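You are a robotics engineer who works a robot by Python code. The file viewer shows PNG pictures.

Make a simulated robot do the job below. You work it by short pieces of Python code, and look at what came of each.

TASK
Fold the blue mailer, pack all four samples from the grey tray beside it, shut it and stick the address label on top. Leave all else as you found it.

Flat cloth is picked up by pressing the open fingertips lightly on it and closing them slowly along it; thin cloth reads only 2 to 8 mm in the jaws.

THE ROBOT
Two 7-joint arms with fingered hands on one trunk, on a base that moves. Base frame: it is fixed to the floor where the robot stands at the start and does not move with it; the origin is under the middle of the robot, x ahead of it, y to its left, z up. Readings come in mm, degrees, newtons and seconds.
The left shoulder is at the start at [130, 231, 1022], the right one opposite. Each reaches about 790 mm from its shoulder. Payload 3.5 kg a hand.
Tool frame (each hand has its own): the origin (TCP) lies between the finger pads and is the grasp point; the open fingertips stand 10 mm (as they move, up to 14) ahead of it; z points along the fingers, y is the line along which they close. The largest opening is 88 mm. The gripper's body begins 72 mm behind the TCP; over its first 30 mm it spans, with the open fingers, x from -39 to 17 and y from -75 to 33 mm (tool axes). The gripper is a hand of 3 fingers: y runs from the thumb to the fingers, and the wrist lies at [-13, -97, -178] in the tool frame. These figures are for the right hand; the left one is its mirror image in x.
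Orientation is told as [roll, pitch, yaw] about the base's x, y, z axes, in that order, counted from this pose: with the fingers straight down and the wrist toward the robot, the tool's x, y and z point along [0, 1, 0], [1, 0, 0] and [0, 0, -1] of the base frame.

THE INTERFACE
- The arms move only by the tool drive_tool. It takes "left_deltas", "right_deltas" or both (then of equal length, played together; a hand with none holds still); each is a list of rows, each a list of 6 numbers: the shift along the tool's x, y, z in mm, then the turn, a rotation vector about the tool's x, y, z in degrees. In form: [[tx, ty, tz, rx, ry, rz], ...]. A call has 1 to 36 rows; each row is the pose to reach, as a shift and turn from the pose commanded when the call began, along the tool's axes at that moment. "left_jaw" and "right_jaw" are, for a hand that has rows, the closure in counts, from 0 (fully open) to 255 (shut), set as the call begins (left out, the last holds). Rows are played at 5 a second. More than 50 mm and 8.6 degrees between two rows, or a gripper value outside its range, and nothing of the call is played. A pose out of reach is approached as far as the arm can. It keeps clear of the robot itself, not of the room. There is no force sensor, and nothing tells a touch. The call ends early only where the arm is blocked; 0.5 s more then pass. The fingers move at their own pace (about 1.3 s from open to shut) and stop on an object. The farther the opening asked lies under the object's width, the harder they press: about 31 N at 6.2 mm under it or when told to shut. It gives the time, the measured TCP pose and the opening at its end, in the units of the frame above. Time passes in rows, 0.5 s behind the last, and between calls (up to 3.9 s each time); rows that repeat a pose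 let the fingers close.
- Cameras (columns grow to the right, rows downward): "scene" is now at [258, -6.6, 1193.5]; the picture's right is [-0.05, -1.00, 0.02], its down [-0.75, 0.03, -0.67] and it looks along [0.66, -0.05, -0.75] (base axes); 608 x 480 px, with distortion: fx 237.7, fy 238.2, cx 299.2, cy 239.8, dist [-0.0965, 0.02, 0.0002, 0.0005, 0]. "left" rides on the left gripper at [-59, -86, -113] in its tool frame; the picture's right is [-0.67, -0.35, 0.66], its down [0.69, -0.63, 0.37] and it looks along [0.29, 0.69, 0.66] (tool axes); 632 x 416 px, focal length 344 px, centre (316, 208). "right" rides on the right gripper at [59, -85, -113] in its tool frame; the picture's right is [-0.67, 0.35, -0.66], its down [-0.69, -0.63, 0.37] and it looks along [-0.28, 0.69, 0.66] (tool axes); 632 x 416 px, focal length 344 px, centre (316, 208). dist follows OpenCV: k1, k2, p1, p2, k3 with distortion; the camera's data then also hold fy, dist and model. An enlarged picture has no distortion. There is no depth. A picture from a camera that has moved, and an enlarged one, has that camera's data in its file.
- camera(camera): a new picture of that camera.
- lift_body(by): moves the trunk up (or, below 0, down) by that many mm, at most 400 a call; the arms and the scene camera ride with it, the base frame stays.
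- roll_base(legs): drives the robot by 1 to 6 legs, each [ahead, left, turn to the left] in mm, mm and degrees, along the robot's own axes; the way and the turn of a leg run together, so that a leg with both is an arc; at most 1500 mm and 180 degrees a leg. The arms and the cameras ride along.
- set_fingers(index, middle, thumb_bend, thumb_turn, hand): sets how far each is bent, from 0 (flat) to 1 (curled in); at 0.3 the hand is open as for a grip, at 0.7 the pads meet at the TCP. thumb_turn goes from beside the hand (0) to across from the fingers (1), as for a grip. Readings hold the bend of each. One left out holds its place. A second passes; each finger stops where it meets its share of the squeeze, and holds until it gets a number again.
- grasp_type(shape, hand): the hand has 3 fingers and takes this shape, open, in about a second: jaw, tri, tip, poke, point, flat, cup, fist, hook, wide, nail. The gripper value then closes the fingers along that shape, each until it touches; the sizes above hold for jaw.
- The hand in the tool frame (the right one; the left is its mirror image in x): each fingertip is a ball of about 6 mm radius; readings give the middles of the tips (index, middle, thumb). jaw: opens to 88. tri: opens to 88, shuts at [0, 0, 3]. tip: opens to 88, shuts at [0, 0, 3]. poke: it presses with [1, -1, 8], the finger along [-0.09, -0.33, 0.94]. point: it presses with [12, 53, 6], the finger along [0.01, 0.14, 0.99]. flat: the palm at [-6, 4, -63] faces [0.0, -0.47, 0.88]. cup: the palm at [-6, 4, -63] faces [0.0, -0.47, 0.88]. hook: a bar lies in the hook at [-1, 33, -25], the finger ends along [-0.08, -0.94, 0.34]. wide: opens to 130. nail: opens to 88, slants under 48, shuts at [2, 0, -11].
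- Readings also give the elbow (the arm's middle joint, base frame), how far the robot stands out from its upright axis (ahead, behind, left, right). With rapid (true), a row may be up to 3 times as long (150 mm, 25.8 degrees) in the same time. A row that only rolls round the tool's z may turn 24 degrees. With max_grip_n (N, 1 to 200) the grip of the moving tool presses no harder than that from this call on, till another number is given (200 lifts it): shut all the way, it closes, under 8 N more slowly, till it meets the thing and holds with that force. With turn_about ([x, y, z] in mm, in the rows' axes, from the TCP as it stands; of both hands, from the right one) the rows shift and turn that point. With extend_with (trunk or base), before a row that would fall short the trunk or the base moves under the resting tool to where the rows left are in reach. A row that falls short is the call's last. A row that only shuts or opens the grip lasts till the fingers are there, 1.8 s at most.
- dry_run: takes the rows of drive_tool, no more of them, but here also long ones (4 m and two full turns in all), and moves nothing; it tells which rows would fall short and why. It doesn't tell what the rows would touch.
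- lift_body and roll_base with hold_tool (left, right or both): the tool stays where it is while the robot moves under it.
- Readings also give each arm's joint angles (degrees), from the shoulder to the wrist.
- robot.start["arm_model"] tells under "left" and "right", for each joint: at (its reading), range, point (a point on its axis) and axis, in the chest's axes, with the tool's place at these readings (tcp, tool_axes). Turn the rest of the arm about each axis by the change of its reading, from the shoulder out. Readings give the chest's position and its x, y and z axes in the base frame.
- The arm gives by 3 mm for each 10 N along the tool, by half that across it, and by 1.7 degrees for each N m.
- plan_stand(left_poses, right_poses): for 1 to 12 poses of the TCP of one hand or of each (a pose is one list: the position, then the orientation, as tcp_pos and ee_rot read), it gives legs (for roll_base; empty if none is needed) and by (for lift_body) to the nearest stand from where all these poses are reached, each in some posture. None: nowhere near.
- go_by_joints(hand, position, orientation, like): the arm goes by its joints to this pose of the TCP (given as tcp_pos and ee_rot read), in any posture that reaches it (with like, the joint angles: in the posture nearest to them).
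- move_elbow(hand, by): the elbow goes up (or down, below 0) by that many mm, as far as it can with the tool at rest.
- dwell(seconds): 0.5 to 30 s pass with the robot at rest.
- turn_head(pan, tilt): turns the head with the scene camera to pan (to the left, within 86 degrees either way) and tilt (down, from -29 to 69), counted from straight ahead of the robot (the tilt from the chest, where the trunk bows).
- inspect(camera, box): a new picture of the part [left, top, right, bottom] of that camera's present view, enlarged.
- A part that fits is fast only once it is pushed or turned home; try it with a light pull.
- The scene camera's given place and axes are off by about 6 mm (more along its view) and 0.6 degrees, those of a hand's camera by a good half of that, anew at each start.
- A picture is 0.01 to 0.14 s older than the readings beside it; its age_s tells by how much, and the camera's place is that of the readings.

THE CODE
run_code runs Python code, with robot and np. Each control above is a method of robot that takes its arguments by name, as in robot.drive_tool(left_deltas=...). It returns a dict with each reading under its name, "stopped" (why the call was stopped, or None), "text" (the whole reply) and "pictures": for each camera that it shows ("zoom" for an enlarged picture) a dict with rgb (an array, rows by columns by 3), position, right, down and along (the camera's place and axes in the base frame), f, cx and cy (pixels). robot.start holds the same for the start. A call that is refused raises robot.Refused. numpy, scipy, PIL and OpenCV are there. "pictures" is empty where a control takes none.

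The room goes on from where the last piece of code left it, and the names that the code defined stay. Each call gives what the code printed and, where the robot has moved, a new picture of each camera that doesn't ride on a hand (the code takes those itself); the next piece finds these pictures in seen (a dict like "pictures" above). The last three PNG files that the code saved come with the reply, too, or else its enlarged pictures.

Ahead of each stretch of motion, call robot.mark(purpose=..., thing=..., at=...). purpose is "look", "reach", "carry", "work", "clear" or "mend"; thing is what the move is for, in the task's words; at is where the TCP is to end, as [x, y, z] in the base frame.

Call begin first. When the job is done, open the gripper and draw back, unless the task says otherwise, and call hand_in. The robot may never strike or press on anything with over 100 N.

Request:
begin()

```text
The code runs in /workdir/runs/start0.
clock: 0.0
left_tcp_pos: [499.4, 100.6, 1076.9]
left_ee_rot: [0.0, 0.1, 0.0]
left_grip_width: 87.4
left_shape: jaw
left_bend: [0.3, 0.3, 0.3, 0.97]
left_fingertips: [[-4.9, 48.7, 2.1], [9.4, 49.6, 3.4], [0.0, -49.8, 1.3]]
left_joint angles: [130.8, 65.0, -63.9, 112.0, 131.4, -121.9, 118.3]
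left_elbow: [348.5, 380.0, 1171.6]
right_tcp_pos: [416.6, -332.1, 991.7]
right_ee_rot: [0.0, 0.1, 0.0]
right_grip_width: 87.4
right_shape: jaw
right_bend: [0.3, 0.3, 0.3, 0.97]
right_fingertips: [[4.8, 49.2, 2.4], [-9.3, 49.7, 3.2], [-0.5, -50.5, 0.2]]
right_joint angles: [8.0, 95.6, 50.7, 132.2, 128.7, -110.3, 83.6]
right_elbow: [147.3, -538.0, 1039.8]
trunk travel left (down, up): [-100.0, 355.0]
robot x, y, heading: [-0.2, -1.7, 0.1]
stands out: [564.0, 241.0, 445.0, 604.0]
chest position: [71.8, -1.1, 1008.7]
chest axes: [[0.945, 0.0003, -0.3272], [0.0, 1.0, 0.0009], [0.3272, -0.0008, 0.945]]
head pan, tilt: [-3.3, 29.2]
at 0 s; pictures: scene
```

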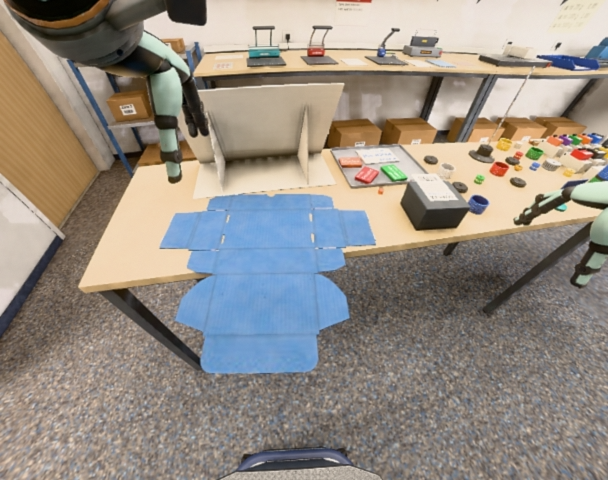

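```python
import json
print({k:(v if k!='pictures' else None) for k,v in robot.start.items()})
p=robot.start['pictures']['scene']
print({k:v for k,v in p.items() if k!='rgb'})
from PIL import Image
def save(pic,name):
    Image.fromarray(pic['rgb']).save(name)
z1=robot.inspect(camera='scene',box=[140,170,400,390])
save(z1['pictures']['zoom'],'z1.png')
print({k:v for k,v in z1['pictures']['zoom'].items() if k!='rgb'}, z1['pictures']['zoom']['rgb'].shape)
z2=robot.inspect(camera='scene',box=[320,120,500,250])
save(z2['pictures']['zoom'],'z2.png')
z3=robot.inspect(camera='scene',box=[160,70,380,240])
save(z3['pictures']['zoom'],'z3.png')
```

```text
{'stopped': None, 'text': 'clock: 0.0\nleft_tcp_pos: [499.4, 100.6, 1076.9]\nleft_ee_rot: [0.0, 0.1, 0.0]\nleft_grip_width: 87.4\nleft_shape: jaw\nleft_bend: [0.3, 0.3, 0.3, 0.97]\nleft_fingertips: [[-4.9, 48.7, 2.1], [9.4, 49.6, 3.4], [0.0, -49.8, 1.3]]\nleft_joint angles: [130.8, 65.0, -63.9, 112.0, 131.4, -121.9, 118.3]\nleft_elbow: [348.5, 380.0, 1171.6]\nright_tcp_pos: [416.6, -332.1, 991.7]\nright_ee_rot: [0.0, 0.1, 0.0]\nright_grip_width: 87.4\nright_shape: jaw\nright_bend: [0.3, 0.3, 0.3, 0.97]\nright_fingertips: [[4.8, 49.2, 2.4], [-9.3, 49.7, 3.2], [-0.5, -50.5, 0.2]]\nright_joint angles: [8.0, 95.6, 50.7, 132.2, 128.7, -110.3, 83.6]\nright_elbow: [147.3, -538.0, 1039.8]\ntrunk travel left (down, up): [-100.0, 355.0]\nrobot x, y, heading: [-0.2, -1.7, 0.1]\nstands out: [564.0, 241.0, 445.0, 604.0]\nchest position: [71.8, -1.1, 1008.7]\nchest axes: [[0.945, 0.0003, -0.3272], [0.0, 1.0, 0.0009], [0.3272, -0.0008, 0.945]]\nhead pan, tilt: [-3.3, 29.2]', 'clock': 0.0, 'left_tcp_pos': [499.4, 100.6, 1076.9], 'left_ee_rot': [0.0, 0.1, 0.0], 'left_grip_width': 87.4, 'left_shape': 'jaw', 'left_bend': [0.3, 0.3, 0.3, 0.97], 'left_fingertips':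 [[-4.9, 48.7, 2.1], [9.4, 49.6, 3.4], [0.0, -49.8, 1.3]], 'left_joint angles': [130.8, 65.0, -63.9, 112.0, 131.4, -121.9, 118.3], 'left_elbow': [348.5, 380.0, 1171.6], 'right_tcp_pos': [416.6, -332.1, 991.7], 'right_ee_rot': [0.0, 0.1, 0.0], 'right_grip_width': 87.4, 'right_shape': 'jaw', 'right_bend': [0.3, 0.3, 0.3, 0.97], 'right_fingertips': [[4.8, 49.2, 2.4], [-9.3, 49.7, 3.2], [-0.5, -50.5, 0.2]], 'right_joint angles': [8.0, 95.6, 50.7, 132.2, 128.7, -110.3, 83.6], 'right_elbow': [147.3, -538.0, 1039.8], 'trunk travel left (down, up)': [-100.0, 355.0], 'robot x, y, heading': [-0.2, -1.7, 0.1], 'stands out': [564.0, 241.0, 445.0, 604.0], 'chest position': [71.8, -1.1, 1008.7], 'chest axes': [[0.945, 0.0003, -0.3272], [0.0, 1.0, 0.0009], [0.3272, -0.0008, 0.945]], 'head pan, tilt': [-3.3, 29.2], 'pictures': None, 'arm_model': {'left': {'at': [130.82, 65.03, -63.89, 112.03, 131.37, -121.9, 118.31], 'range': [[-66.0, 170.0], [-23.0, 147.0], [-147.0, 147.0], [2.0, 144.0], [-164.0, 164.0], [-164.0, 164.0], [-172.0, 172.0]], 'point': [[35.9, 173.9, 0.1], [50.9, 231.6, 31.6], [96.6, 283.9, 89.4], [209.3, 382.7, 240.3], [226.0, 301.6, 288.8], [227.6, 114.8, 342.6], [273.3, 114.8, 312.0]], 'axis': [[0.0009, -0.9556, -0.2947], [-0.6565, -0.2229, 0.7206], [-0.5056, -0.5789, -0.6397], [0.8359, -0.1451, -0.5294], [-0.0085, 0.9609, -0.2767], [-0.8393, 0.4105, -0.3565], [-0.8316, 0.0006, 0.5554]], 'slides': [False, False, False, False, False, False, False], 'tcp': [377.7, 102.0, 206.6], 'tool_axes': [[0.0001, 1.0, -0.0009], [0.944, 0.0002, 0.3298], [0.3298, -0.0009, -0.944]]}, 'right': {'at': [8.05, 95.58, 50.74, 132.23, 128.67, -110.29, 83.59], 'range': [[-66.0, 170.0], [-23.0, 147.0], [-147.0, 147.0], [2.0, 144.0], [-164.0, 164.0], [-164.0, 164.0], [-172.0, 172.0]], 'point': [[35.8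, -172.1, 0.4], [38.6, -239.5, 0.7], [41.1, -329.3, 9.7], [61.8, -536.1, 55.3], [105.8, -487.5, 125.4], [176.6, -343.2, 234.7], [222.4, -343.2, 204.1]], 'axis': [[-0.0014, -0.9551, 0.2963], [-0.9896, -0.0412, -0.1375], [0.0275, -0.9946, 0.1], [-0.8554, 0.0283, 0.5171], [0.3644, 0.7424, 0.5622], [0.8939, -0.0966, 0.4378], [0.8315, -0.0009, -0.5555]], 'slides': [False, False, False, False, False, False, False], 'tcp': [326.7, -330.7, 98.7], 'tool_axes': [[0.0004, 1.0, -0.001], [0.9441, 0.0, 0.3298], [0.3298, -0.0011, -0.9441]]}}}
{'position': array([ 258. ,   -6.6, 1193.5]), 'right': array([-0.0541, -0.9984,  0.0179]), 'down': array([-0.7456,  0.0285, -0.6657]), 'along': array([ 0.6641, -0.0494, -0.746 ]), 'f': 237.7, 'cx': 299.2, 'cy': 239.8, 'fy': 238.2, 'dist': array([-0.0965,  0.02  ,  0.0002,  0.0005,  0.    ]), 'model': 'radial', 'age_s': 0.082}
{'position': array([ 258. ,   -6.6, 1193.5]), 'right': array([-0.0541, -0.9984,  0.0179]), 'down': array([-0.7456,  0.0285, -0.6657]), 'along': array([ 0.6641, -0.0494, -0.746 ]), 'f': 484.2, 'cx': 371.3, 'cy': 149.4, 'age_s': 0.082} (480, 608, 3)
at 0 s; pictures: z1.png, z2.png, z3.png
```

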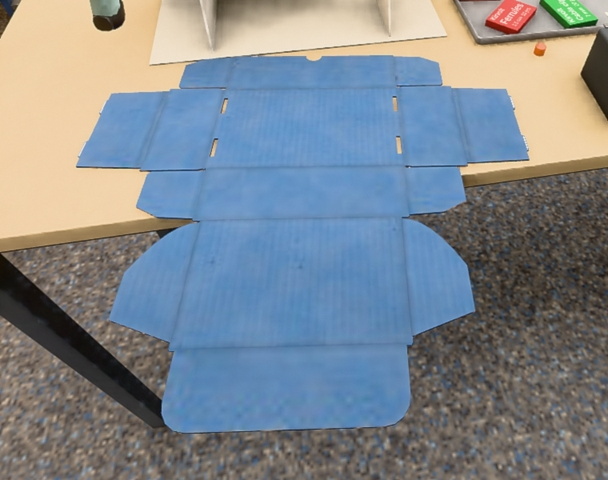

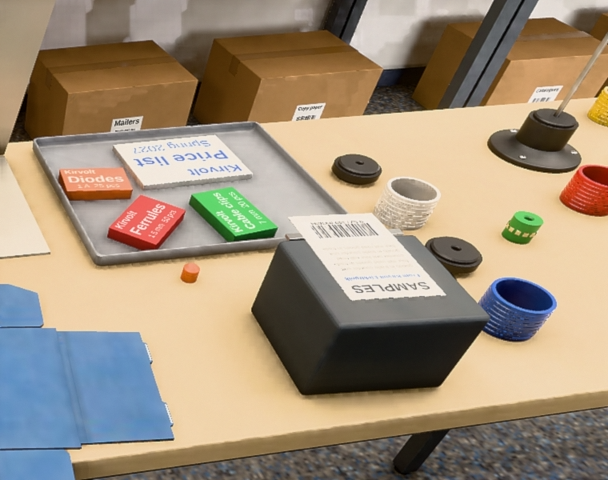

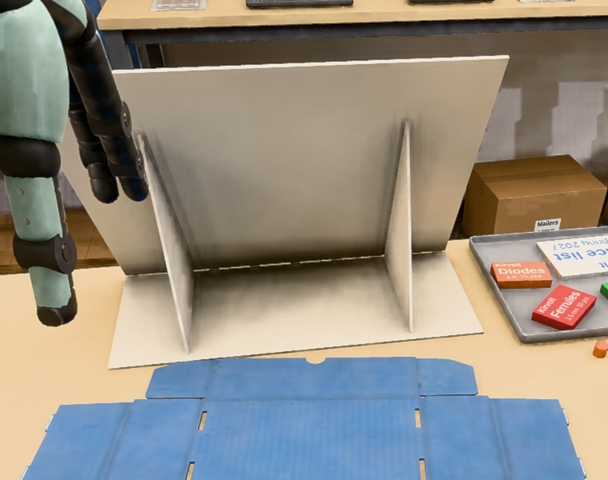

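```python
L0=robot.camera(camera='left')['pictures']['left']
R0=robot.camera(camera='right')['pictures']['right']
S0=robot.camera(camera='scene')['pictures']['scene']
for p in (L0,R0): print({k:v for k,v in p.items() if k!='rgb'})
def up(pic,name,s=2):
    im=Image.fromarray(pic['rgb']); im.resize((im.width*s,im.height*s),Image.LANCZOS).save(name)
up(L0,'L0.png');up(R0,'R0.png');up(S0,'S0.png')
```

```text
{'position': array([ 414. ,   42.1, 1190.7]), 'right': array([-0.3492, -0.6691, -0.6561]), 'down': array([-0.6297,  0.686 , -0.3645]), 'along': array([ 0.6939,  0.2858, -0.6608]), 'f': 343.9, 'cx': 316.0, 'cy': 208.0, 'age_s': 0.095}
{'position': array([ 331.5, -275. , 1103.9]), 'right': array([ 0.3487, -0.6707,  0.6546]), 'down': array([-0.6299, -0.6849, -0.3663]), 'along': array([ 0.694 , -0.2846, -0.6613]), 'f': 343.9, 'cx': 316.0, 'cy': 208.0, 'age_s': 0.095}
at 0 s; pictures: L0.png, R0.png, S0.png
```

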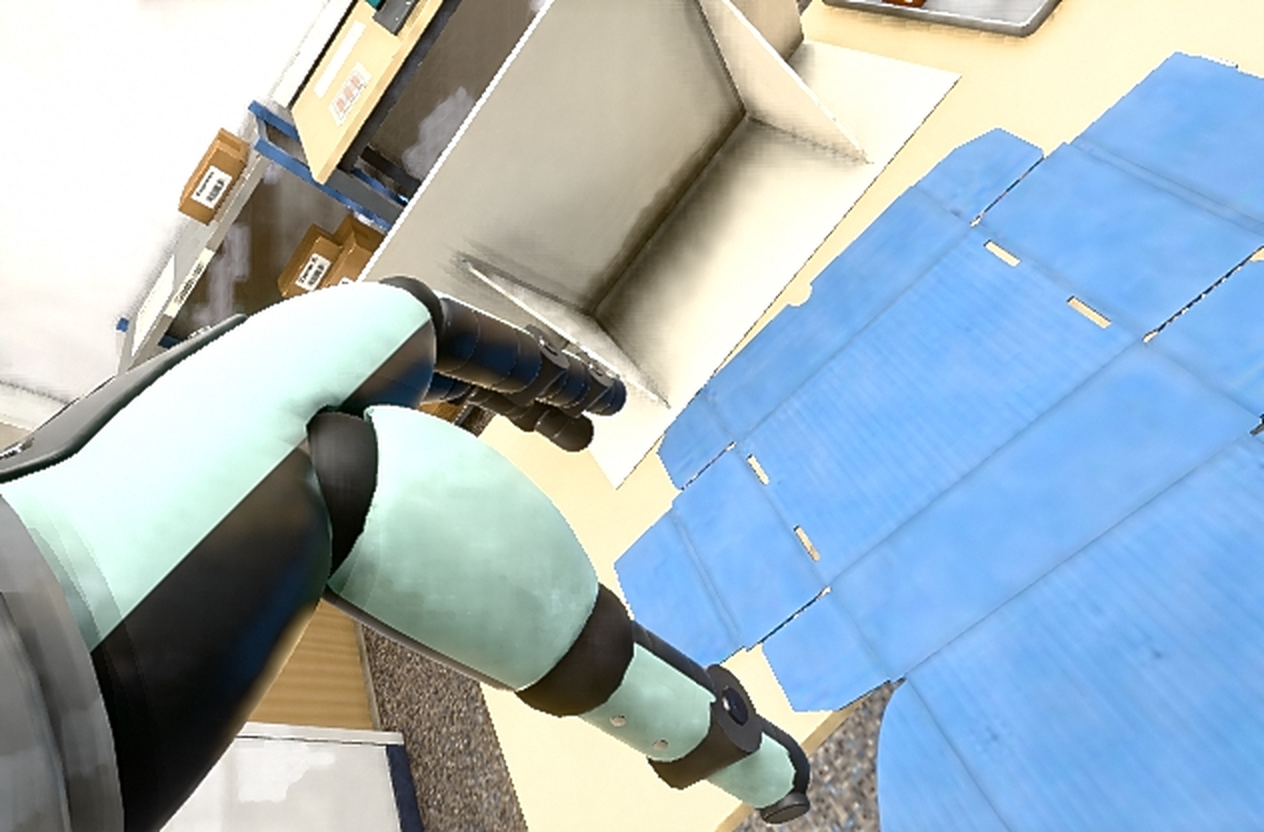

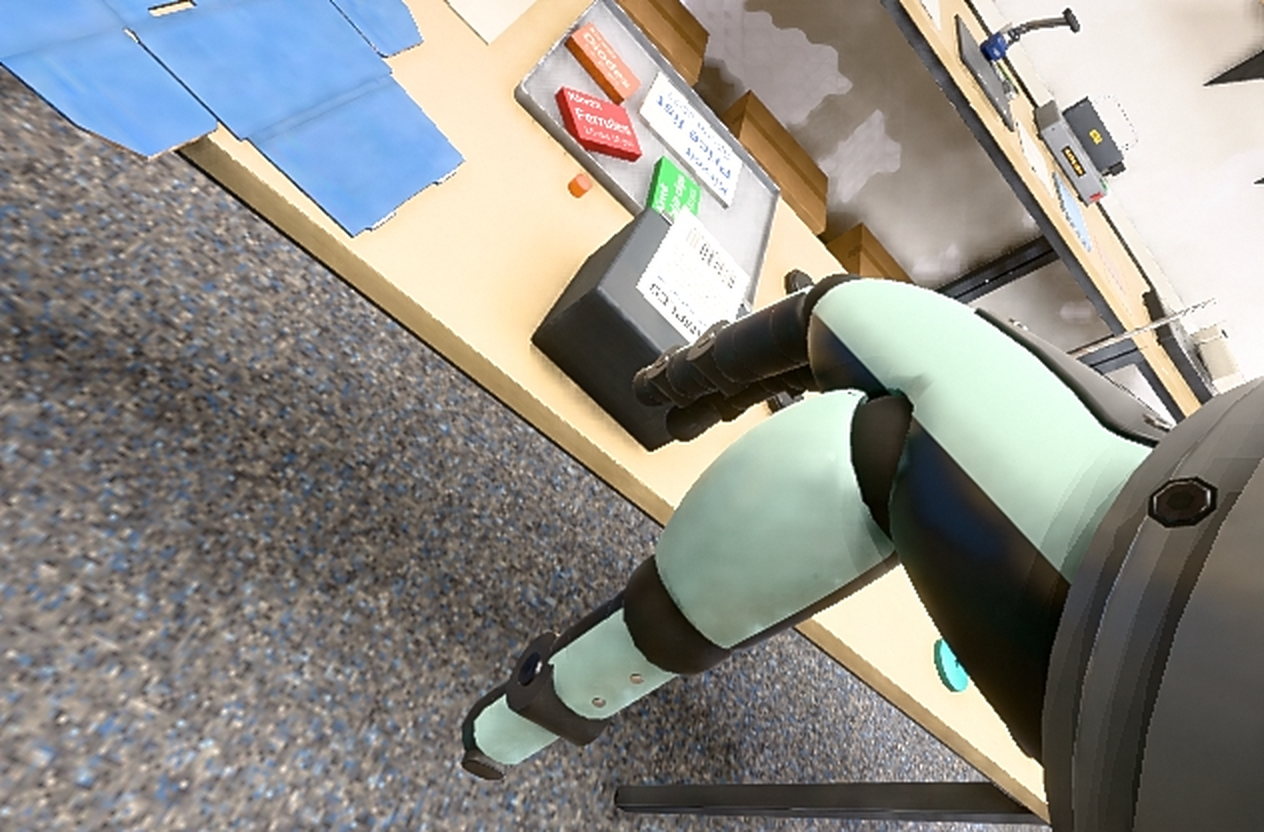

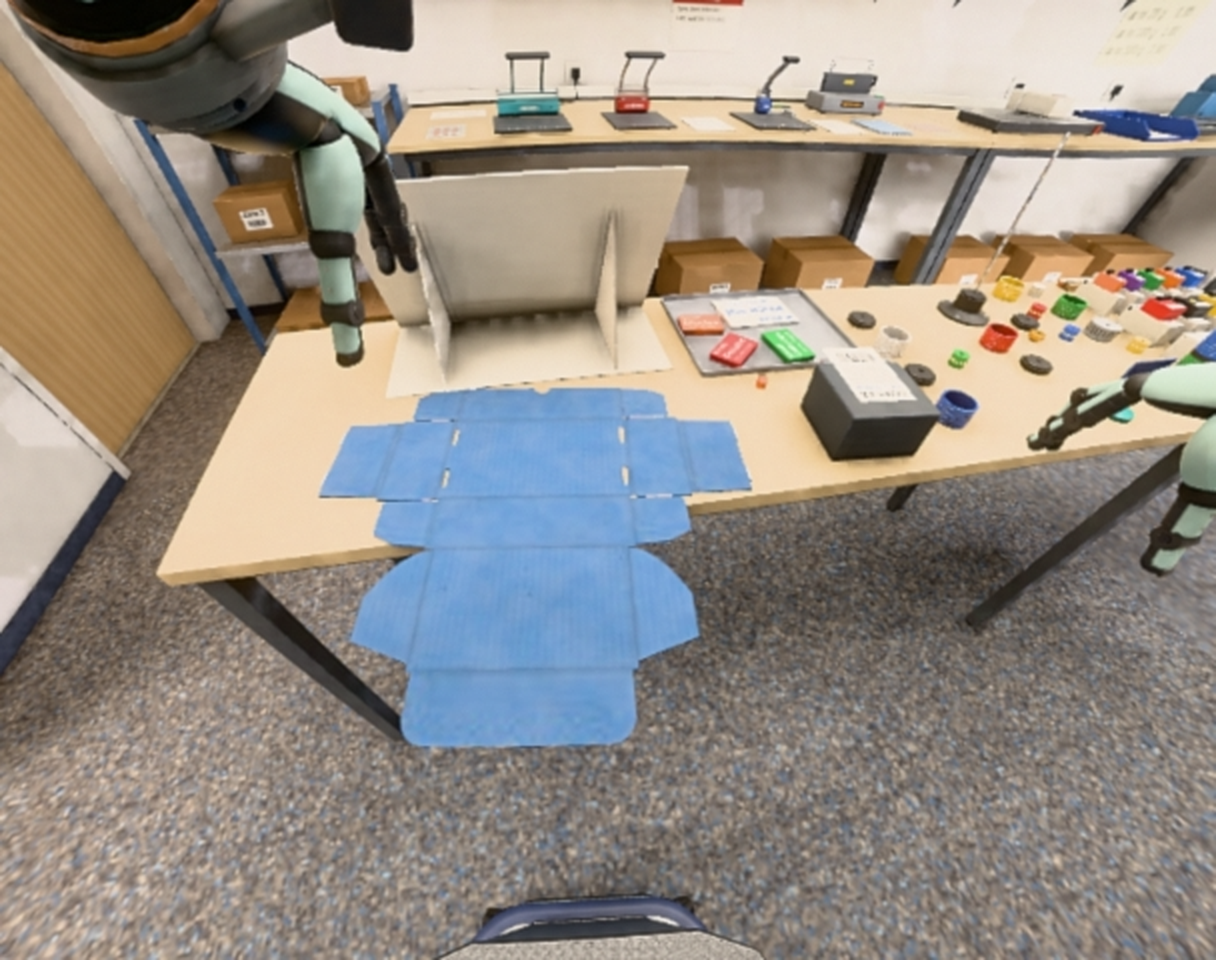

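```python
import cv2
from scipy.spatial.transform import Rotation as Rot
def ray(p,u,v):
    if 'dist' in p and p.get('dist') is not None:
        K=np.array([[p['f'],0,p['cx']],[0,p.get('fy',p['f']),p['cy']],[0,0,1]])
        xy=cv2.undistortPointsIter(np.array([[[u,v]]],float),K,np.array(p['dist']),None,None,(3,100,1e-9))[0,0]
    else:
        xy=[(u-p['cx'])/p['f'],(v-p['cy'])/p['f']]
    d=xy[0]*np.array(p['right'])+xy[1]*np.array(p['down'])+np.array(p['along'])
    return np.array(p['position'],float),d/np.linalg.norm(d)
def onz(p,u,v,z):
    o,d=ray(p,u,v); return o+d*(z-o[2])/d[2]
def proj(p,X):
    X=np.atleast_2d(np.array(X,float))-np.array(p['position'])
    x=X@np.array(p['right']);y=X@np.array(p['down']);z=X@np.array(p['along'])
    x=x/z;y=y/z
    if 'dist' in p and p.get('dist') is not None:
        k1,k2,p1,p2,k3=p['dist'];r2=x*x+y*y;k=1+k1*r2+k2*r2*r2+k3*r2**3
        x,y=x*k+2*p1*x*y+p2*(r2+2*x*x),y*k+p1*(r2+2*y*y)+2*p2*x*y
    return np.c_[x*p['f']+p['cx'],y*p.get('fy',p['f'])+p['cy']]
def tri(obs):
    A=np.zeros((3,3));b=np.zeros(3);rs=[]
    for p,u,v in obs:
        o,d=ray(p,u,v);M=np.eye(3)-np.outer(d,d);A+=M;b+=M@o;rs.append((o,M))
    X=np.linalg.solve(A,b)
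    return X,[round(float(np.linalg.norm(M@(X-o))),1) for o,M in rs]
def zoom(cam,box,name=None,s=2):
    z=robot.inspect(camera=cam,box=[int(b) for b in box])['pictures']['zoom']
    if name: up(z,name,s)
    return z
np.set_printoptions(precision=1,suppress=True)
ZA=zoom('scene',[280,180,390,280],'a.png')
ZB=zoom('scene',[150,180,260,280],'b.png')
ZC=zoom('left',[440,0,632,200],'c.png')
```

```text
at 0 s; pictures: a.png, b.png, c.png
```

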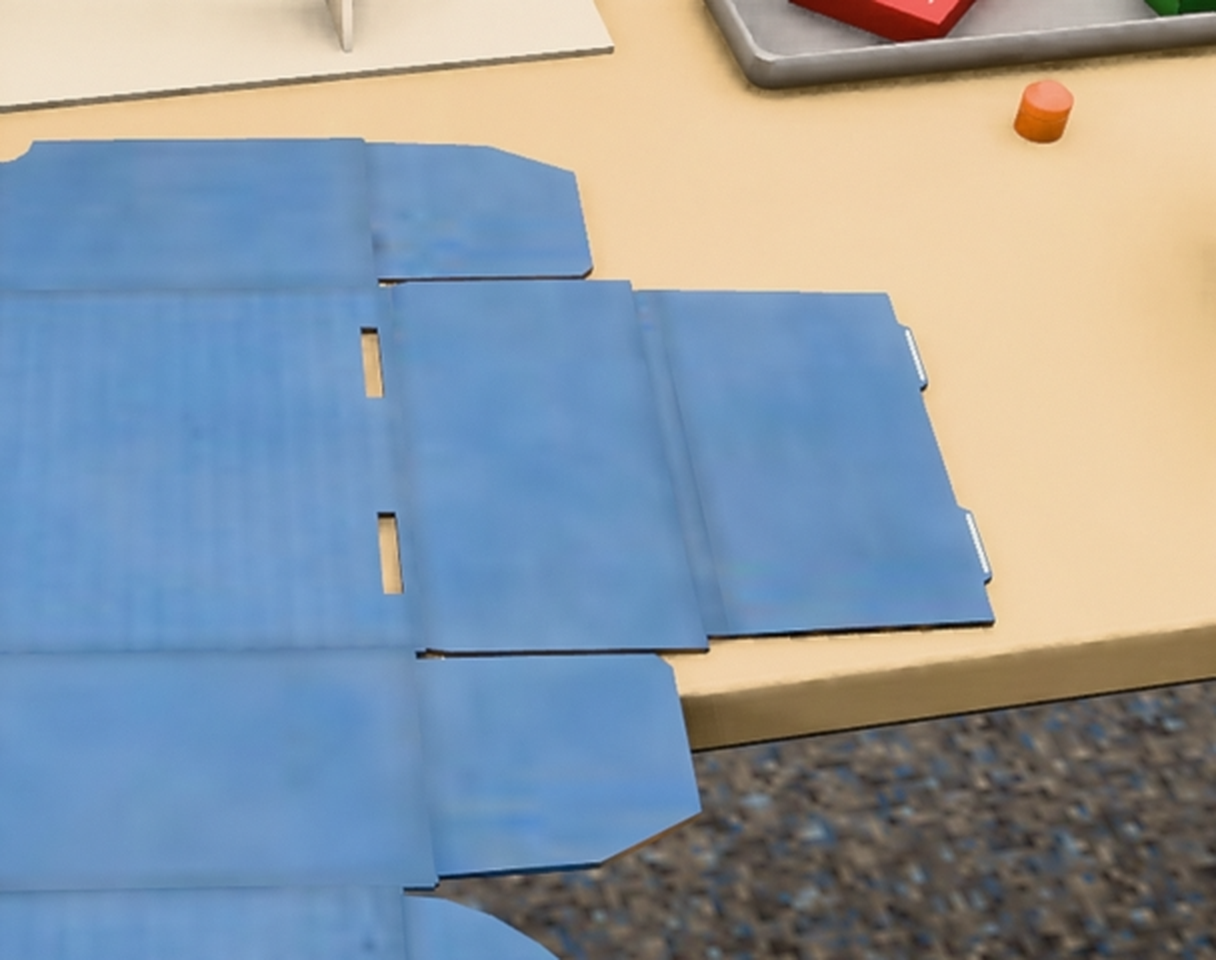

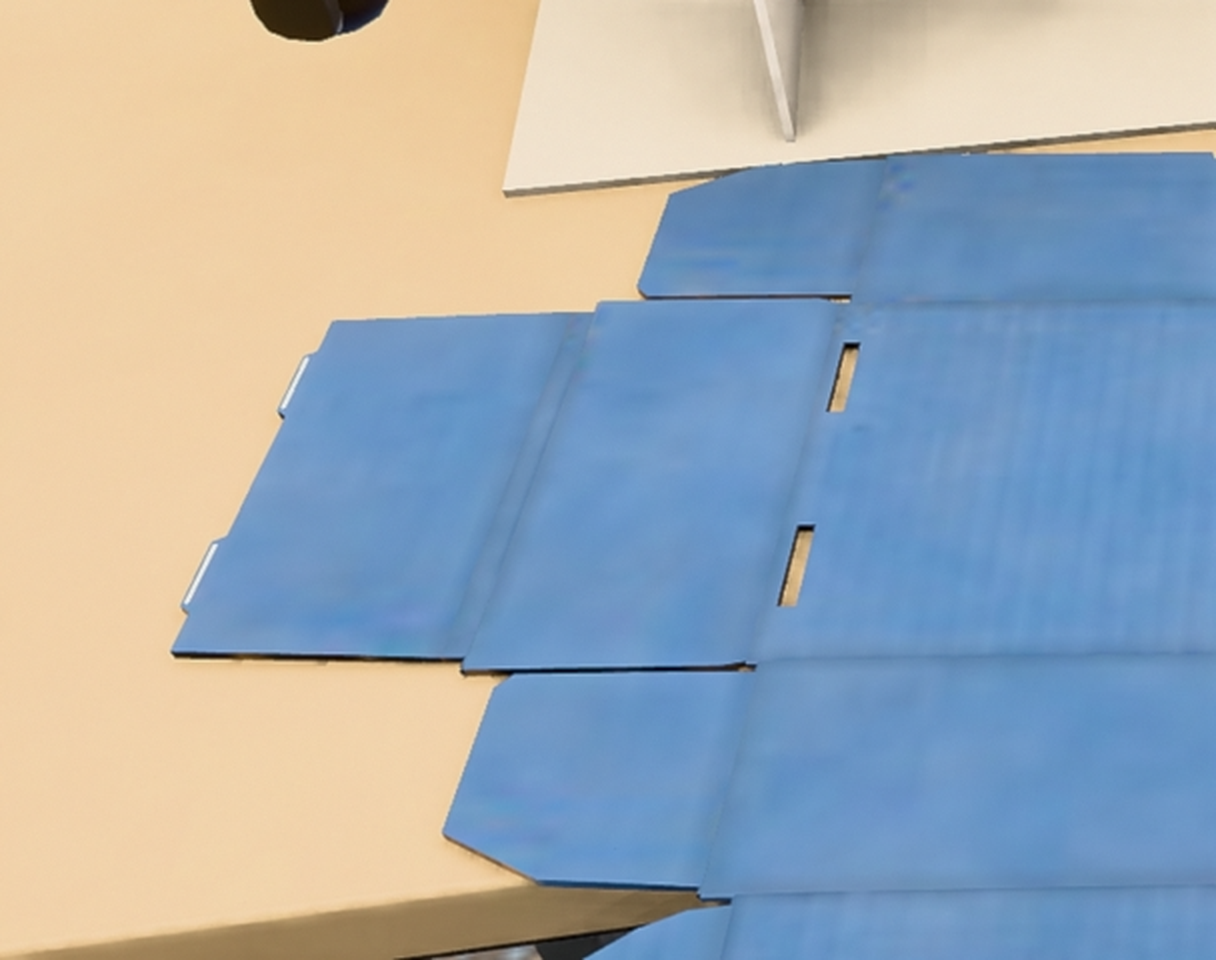

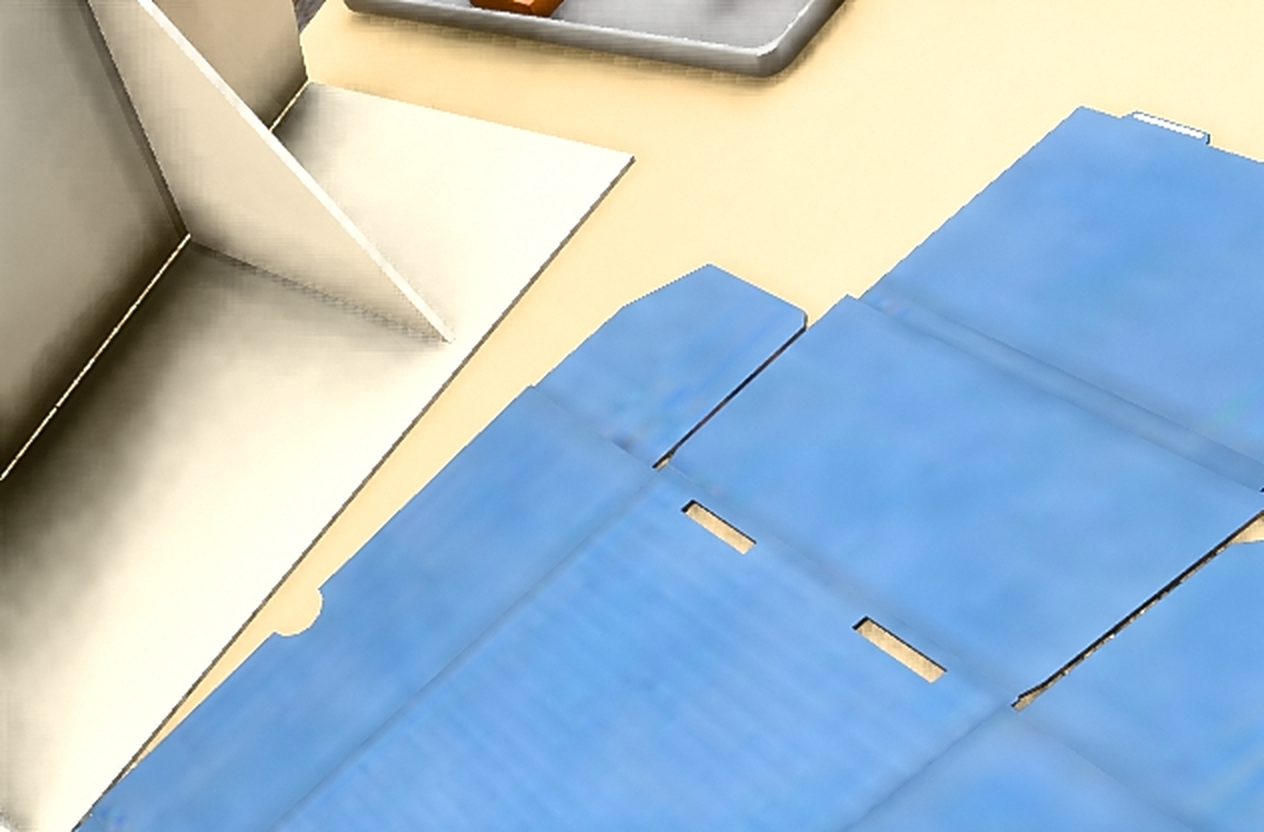

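```python
ZD=zoom('right',[0,0,260,140],'a.png')
ZE=zoom('left',[290,190,470,370],'b.png')
ZF=zoom('scene',[165,265,360,385],'c.png')
```

```text
at 0 s; pictures: a.png, b.png, c.png
```

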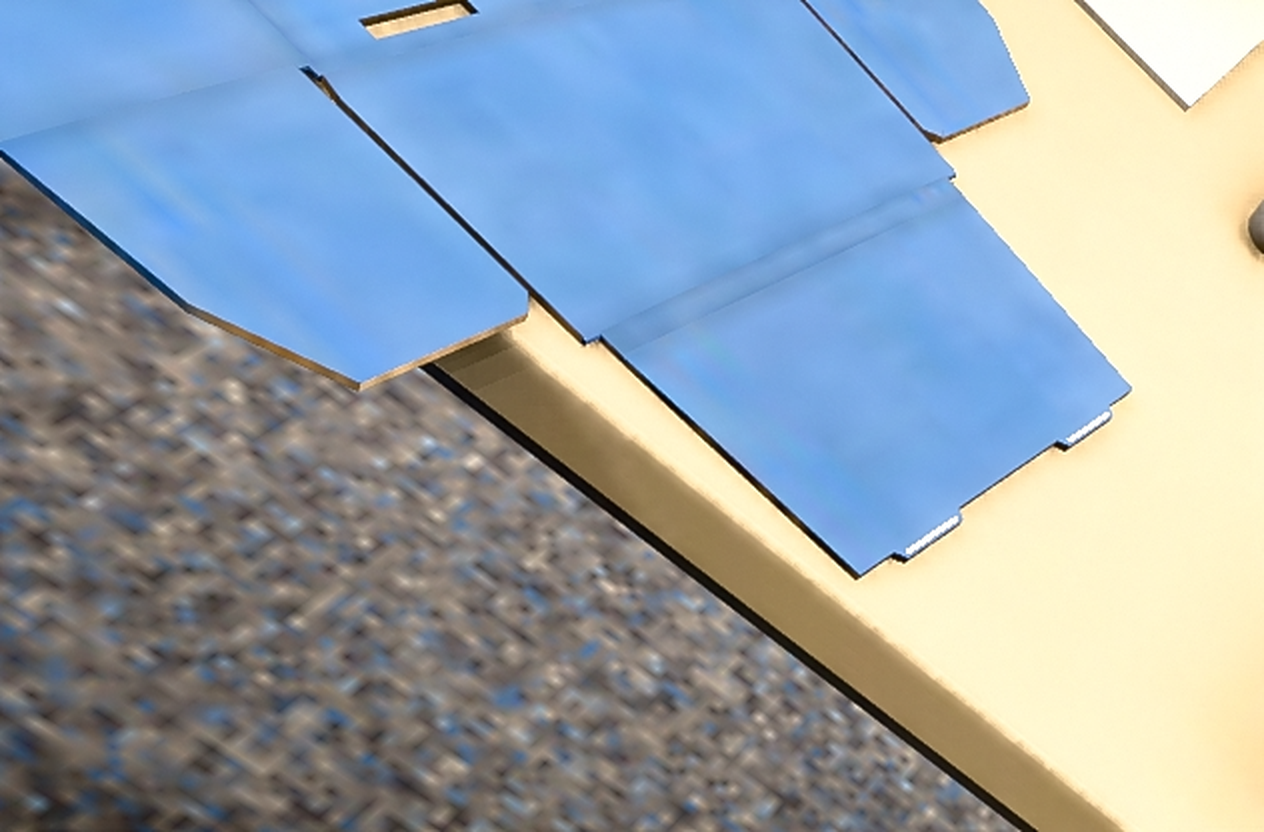

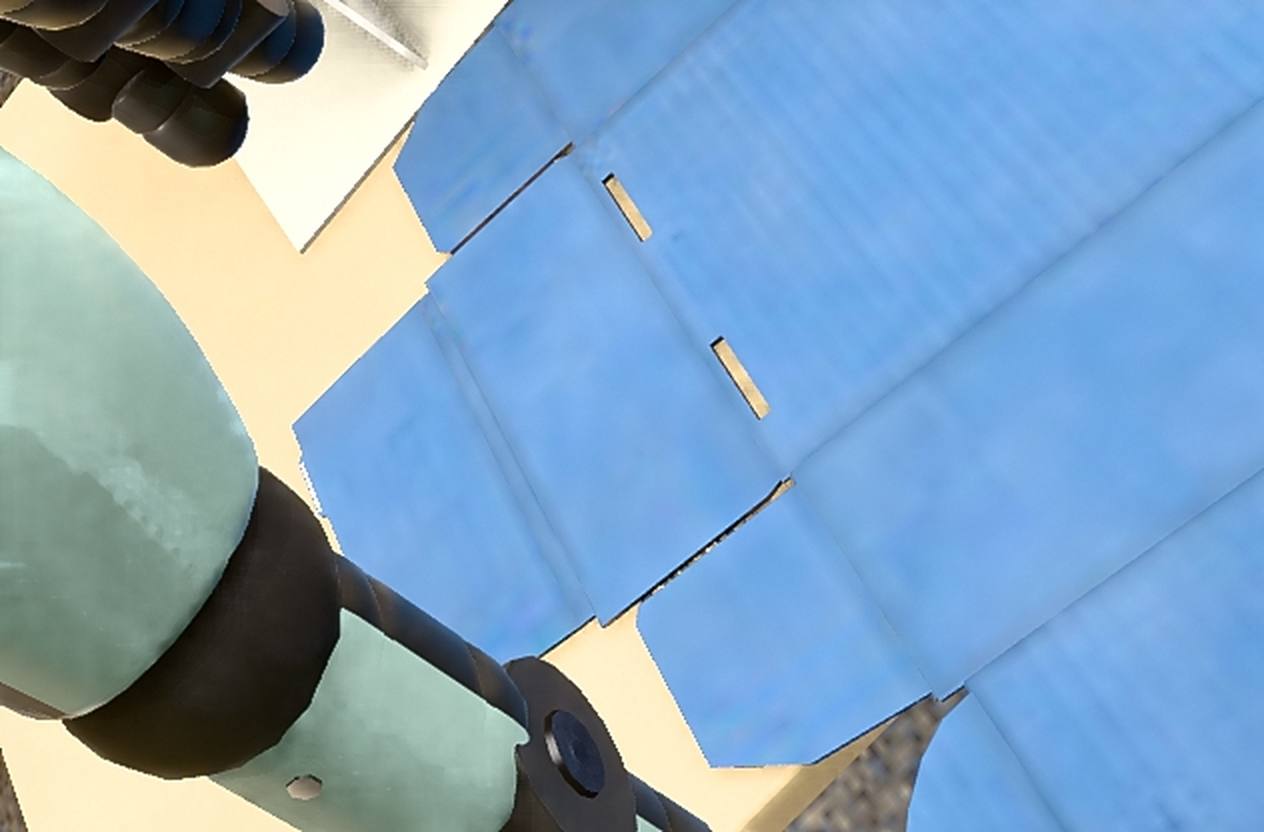

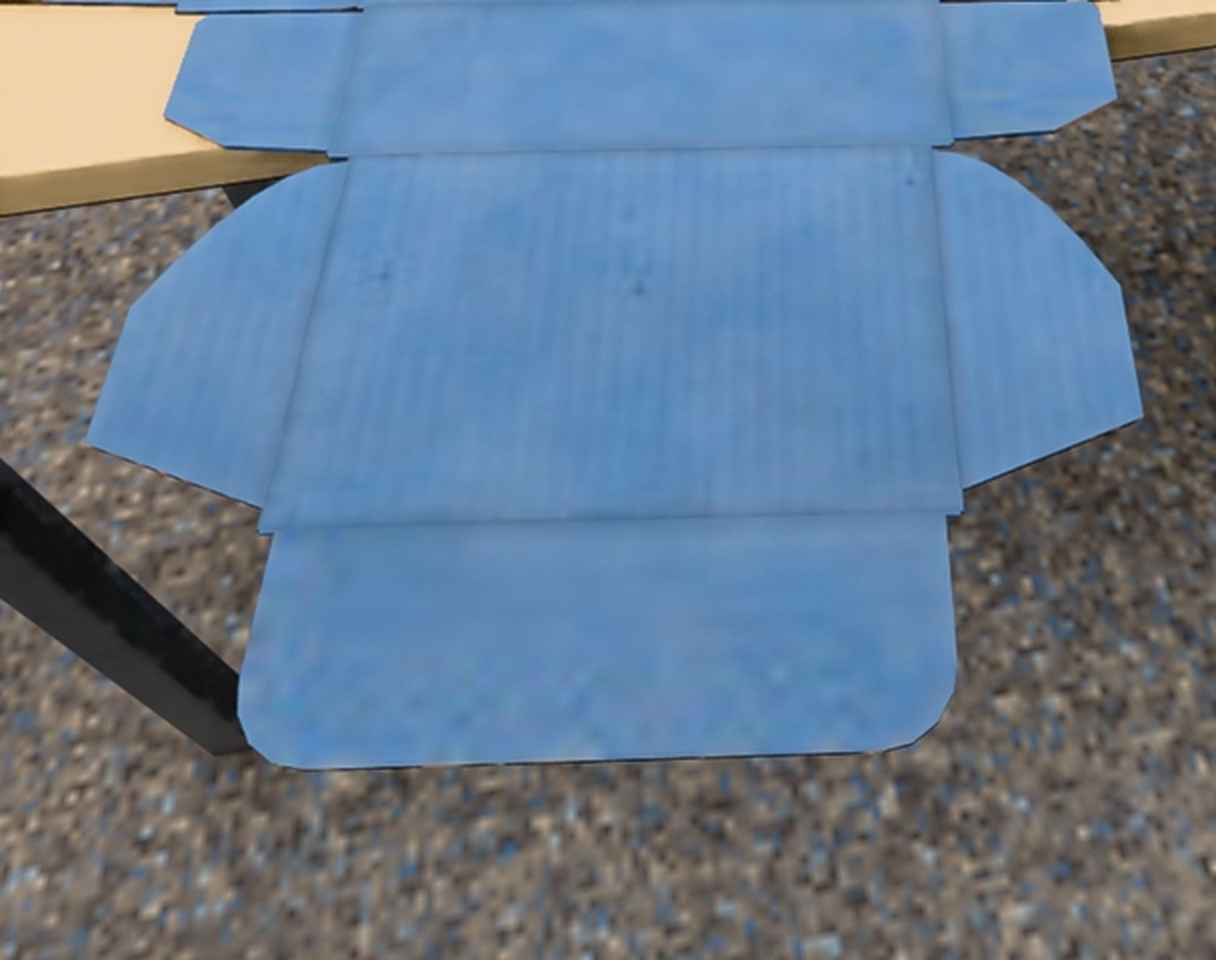

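```python
def O(p,u,v,s=2): return (p,(u+.5)/s-.5,(v+.5)/s-.5)
pts={
'Rin_far':[O(ZA,887,293),O(ZC,1081,107),O(ZD,1131,388)],
'Rin_near':[O(ZA,994,621),O(ZD,858,573)],
'Rout_far':[O(ZA,630,281),O(ZC,848,295),O(ZD,955,175)],
'Rout_near':[O(ZA,708,648),O(ZD,586,340)],
'RfE_corner':[O(ZA,574,172),O(ZC,710,264),O(ZD,1028,101)],
'RbE_corner':[O(ZA,701,812),O(ZD,359,383)],
'stand_R':[O(ZA,612,47),O(ZC,632,156),O(ZD,1187,104)],
'slotRn_nearR':[O(ZA,403,593),O(ZC,946,671),O(ZD,376,39)],
'slotRf_nearR':[O(ZA,384,397),O(ZC,756,542)],
'Lin_far':[O(ZB,332,322),O(ZE,293,427)],
'Lout_far':[O(ZB,598,302),O(ZE,426,284)],
'Lout_near':[O(ZB,463,670),O(ZE,603,624)],
'LbE_corner':[O(ZB,443,832),O(ZE,710,766)],
'LfE_corner':[O(ZB,669,195),O(ZE,394,168)],
'stand_L':[O(ZB,503,191),O(ZE,301,249)],
'slotLn_nearL':[O(ZB,778,606),O(ZE,760,419)],
}
for k,v in pts.items(): print(k,*tri(v))
```

```text
Rin_far [ 726.7 -212.5  781. ] [2.9, 2.1, 2.3]
Rin_near [ 604.3 -210.8  784. ] [2.6, 2.6]
Rout_far [ 737.  -141.6  778.7] [3.0, 2.3, 2.3]
Rout_near [ 600.7 -140.3  781.3] [2.5, 2.5]
RfE_corner [ 785.4 -132.5  779.4] [3.2, 2.4, 1.9]
RbE_corner [ 553.1 -129.6  780.9] [2.6, 2.6]
stand_R [ 847.6 -153.4  780.4] [3.8, 2.5, 2.0]
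slotRn_nearR [623.2 -66.5 777.5] [2.7, 2.9, 3.2]
slotRf_nearR [701.5 -70.1 766. ] [1.9, 1.9]
Lin_far [742.1 298.6 773. ] [4.7, 4.7]
Lout_far [750.9 226.9 769.9] [4.4, 4.4]
Lout_near [611.  227.7 773.2] [4.0, 4.0]
LbE_corner [560.4 218.4 775.9] [4.1, 4.1]
LfE_corner [808.  219.2 763.1] [3.9, 3.9]
stand_L [810.3 269.7 764.5] [4.0, 4.0]
slotLn_nearL [629.6 154.3 771.8] [3.6, 3.6]
at 0 s; pictures: none, as the robot has not moved
```

```python
ZG=zoom('right',[130,20,245,105],'a.png')
ZH=zoom('left',[520,10,632,100],'b.png')
ZI=zoom('left',[290,195,400,305],'c.png')
```

```text
at 0 s; pictures: a.png, b.png, c.png
```

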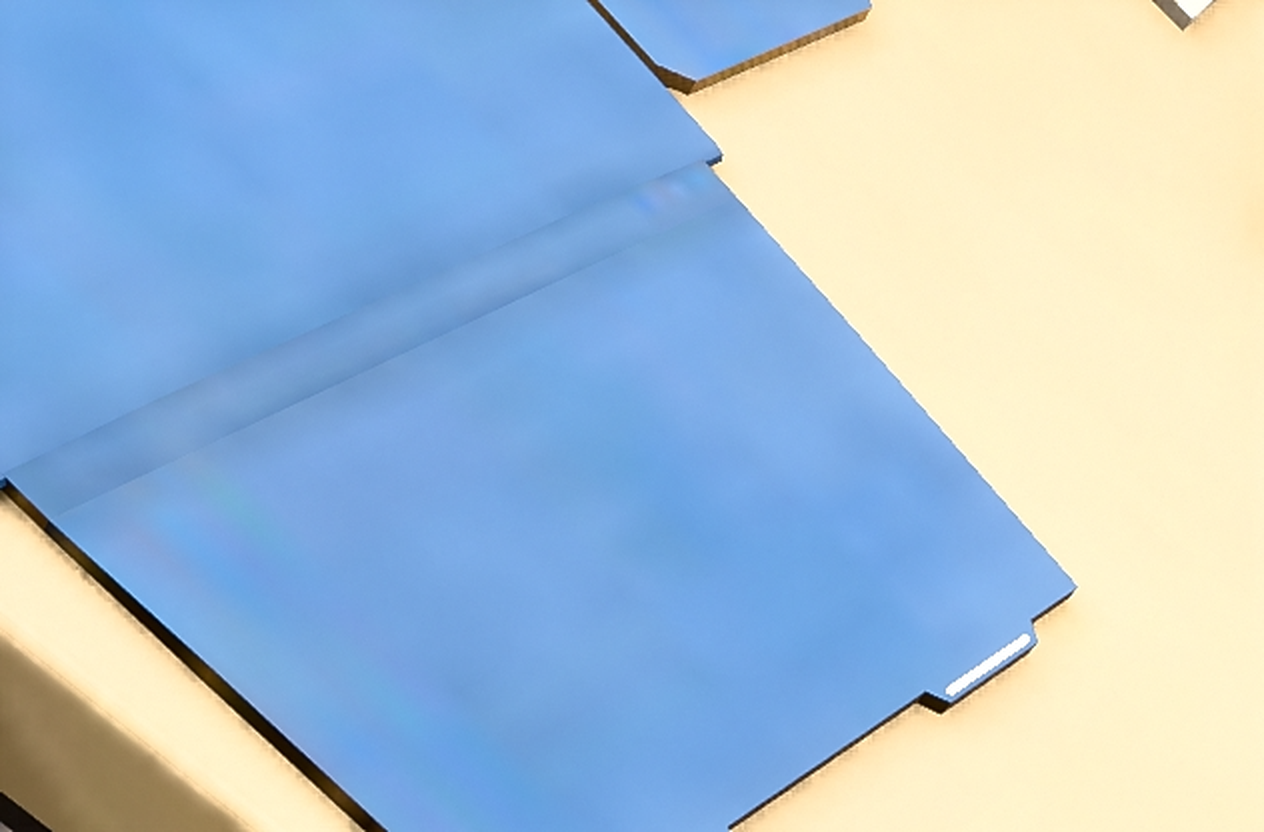

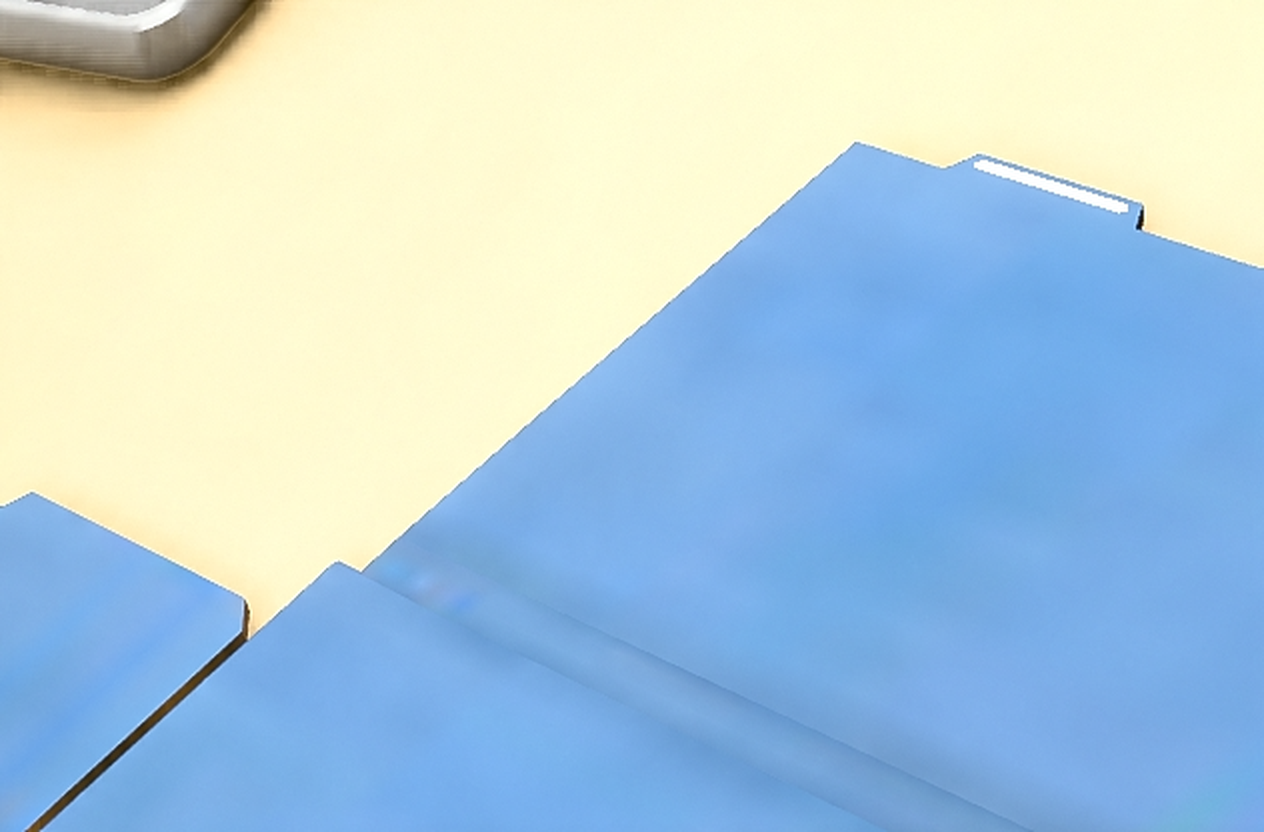

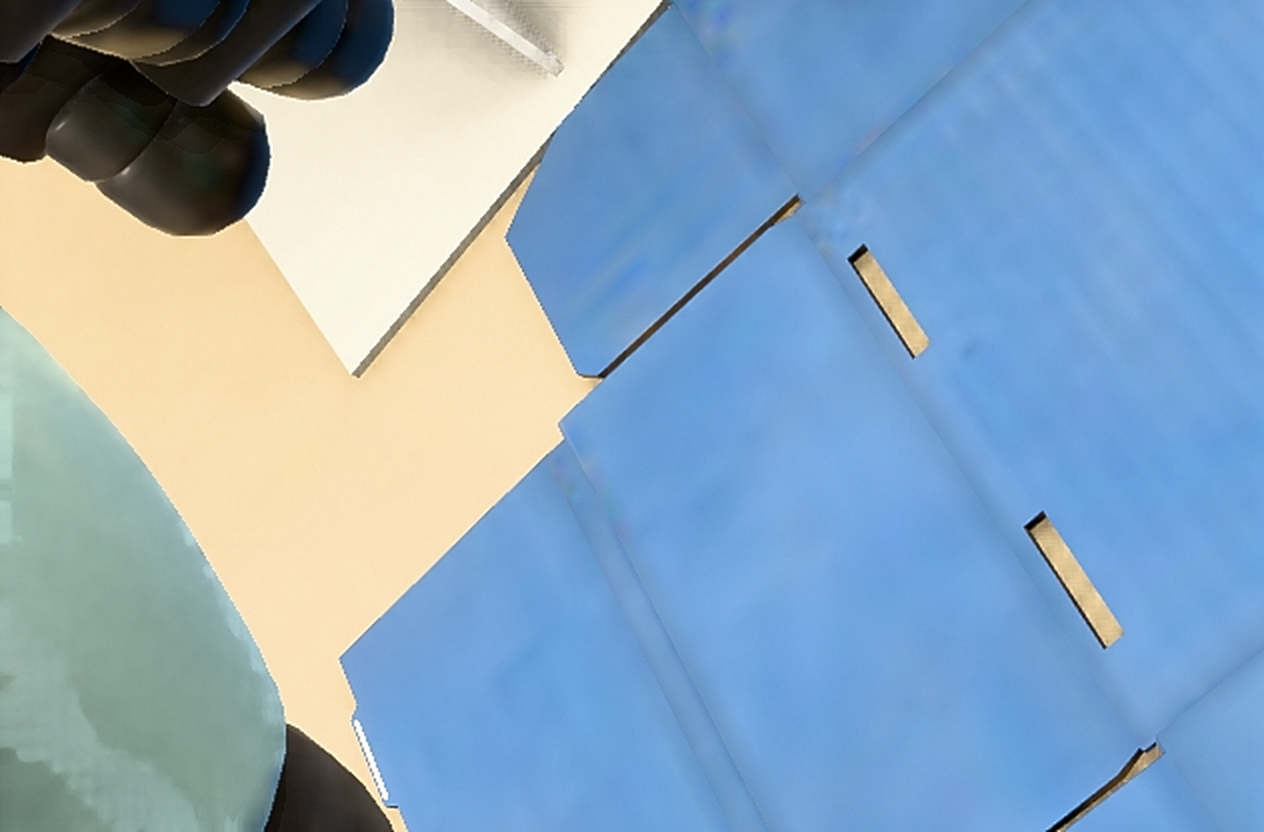

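```python
from scipy.optimize import least_squares
def corr(p,c):
    q=dict(p);R=np.c_[p['right'],p['down'],p['along']]
    U,_,Vt=np.linalg.svd(R);R=U@Vt
    q['position']=np.array(p['position'])+R@c[:3]
    R2=R@Rot.from_rotvec(np.radians(c[3:6])).as_matrix()
    q['right'],q['down'],q['along']=R2[:,0],R2[:,1],R2[:,2]
    return q
for z,n in ((ZA,0),(ZB,0),(ZF,0),(S0,0),(ZC,1),(ZE,1),(ZH,1),(ZI,1),(L0,1),(ZD,2),(ZG,2),(R0,2)): z['cam']=n
pts={
'Rin_far':[O(ZA,887,293),O(ZH,856,142),O(ZG,1076,586)],
'Rin_near':[O(ZA,994,621),O(ZD,858,573)],
'Rout_far':[O(ZA,630,281),O(ZH,338,561),O(ZG,722,154)],
'Rout_near':[O(ZA,708,648),O(ZD,586,340)],
'RfE_corner':[O(ZA,574,172),O(ZH,32,492),O(ZD,1028,100)],
'RfE_c2':[O(ZA,592,268),O(ZH,245,599),O(ZG,695,81)],
'RbE_corner':[O(ZA,701,812),O(ZD,359,383)],
'RbE_c2':[O(ZA,601,862),O(ZD,190,305)],
'F_R':[O(ZA,363,138),O(ZC,529,386)],
'stand_R':[O(ZA,612,47),O(ZC,632,156),O(ZG,1186,13)],
'slotRn_nearR':[O(ZA,403,593),O(ZC,946,671),O(ZD,376,39)],
'slotRn_nearL':[O(ZA,385,594),O(ZC,931,683),O(ZD,360,20)],
'slotRn_farR':[O(ZA,395,512),O(ZC,866,616)],
'slotRn_farL':[O(ZA,377,513),O(ZC,852,628)],
'slotRf_nearR':[O(ZA,384,397),O(ZC,756,542)],
'slotRf_farL':[O(ZA,360,327),O(ZC,681,511)],
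'Lin_far':[O(ZB,332,322),O(ZI,340,658)],
'Lout_far':[O(ZB,598,302),O(ZI,558,426)],
'Lout_near':[O(ZB,463,670),O(ZE,603,624)],
'LbE_corner':[O(ZB,443,832),O(ZE,710,766)],
'LfE_corner':[O(ZB,669,195),O(ZI,506,237)],
'stand_L':[O(ZB,503,191),O(ZI,353,373)],
'slotLn_nearL':[O(ZB,778,606),O(ZI,1105,648)],
'slotLn_farR':[O(ZB,816,524),O(ZI,1044,512)],
'slotLf_nearL':[O(ZB,827,412),O(ZI,913,358)],
'slotLf_farR':[O(ZB,861,343),O(ZI,864,244)],
}
names=list(pts)
X0=np.array([tri(pts[n])[0] for n in names])
def res(x):
    C=x[:18].reshape(3,6);zt=x[18];X=x[19:].reshape(-1,3);r=[]
    for n,Xi in zip(names,X):
        for p,u,v in pts[n]:
            q=corr(p,C[p['cam']]); e=(proj(q,Xi)[0]-[u,v])/p['f']*550/0.3; r+=list(e)
        if n.startswith('slot'): r.append((Xi[2]-zt)/0.3)
        if n.startswith('stand'): r.append((Xi[2]-zt)/1.0)
    r+=list(C[0]/[3.5,3.5,6,.35,.35,.35])+list(C[1]/[2,2,3,.2,.2,.2])+list(C[2]/[2,2,3,.2,.2,.2])
    return np.array(r)
sol=least_squares(res,np.r_[np.zeros(18),777,X0.ravel()])
np.set_printoptions(precision=2)
print(sol.cost,sol.x[:18].reshape(3,6),sol.x[18])
cov=np.linalg.inv(sol.jac.T@sol.jac);print('sd zt',cov[18,18]**.5)
for n,X in zip(names,sol.x[19:].reshape(-1,3)): print(n,X)
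CC=sol.x[:18].reshape(3,6).copy()
```

```text
13.96457898137734 [[-1.87 -1.09 -1.75  0.13 -0.43 -0.04]
 [ 0.4  -2.09  4.52 -0.13 -0.04 -0.08]
 [-1.    1.2  -5.29 -0.11 -0.02  0.02]] 777.0309646602535
sd zt 4.3790724015300295
Rin_far [ 732.19 -210.39  777.45]
Rin_near [ 609.75 -208.01  777.73]
Rout_far [ 740.84 -138.39  776.83]
Rout_near [ 604.56 -135.96  776.67]
RfE_corner [ 789.14 -128.99  777.76]
RfE_c2 [ 746.93 -128.57  777.15]
RbE_corner [ 555.35 -125.28  777.12]
RbE_c2 [ 542.92 -100.35  776.66]
F_R [808.71 -67.19 777.08]
stand_R [ 852.79 -150.16  777.85]
slotRn_nearR [624.85 -62.94 776.95]
slotRn_nearL [625.09 -58.44 777.02]
slotRn_farR [652.76 -63.55 777.03]
slotRn_farL [652.74 -58.9  777.01]
slotRf_nearR [695.63 -64.28 777.01]
slotRf_farL [723.2  -60.01 777.1 ]
Lin_far [742.77 301.43 775.46]
Lout_far [746.3  227.31 777.66]
Lout_near [612.01 230.15 775.35]
LbE_corner [562.47 221.48 776.33]
LfE_corner [797.35 217.79 775.66]
stand_L [799.4  267.37 776.9 ]
slotLn_nearL [628.7  156.18 777.03]
slotLn_farR [656.38 151.21 777.1 ]
slotLf_nearL [699.34 155.11 776.99]
slotLf_farR [727.09 150.08 777.01]
at 0 s; pictures: none, as the robot has not moved
```

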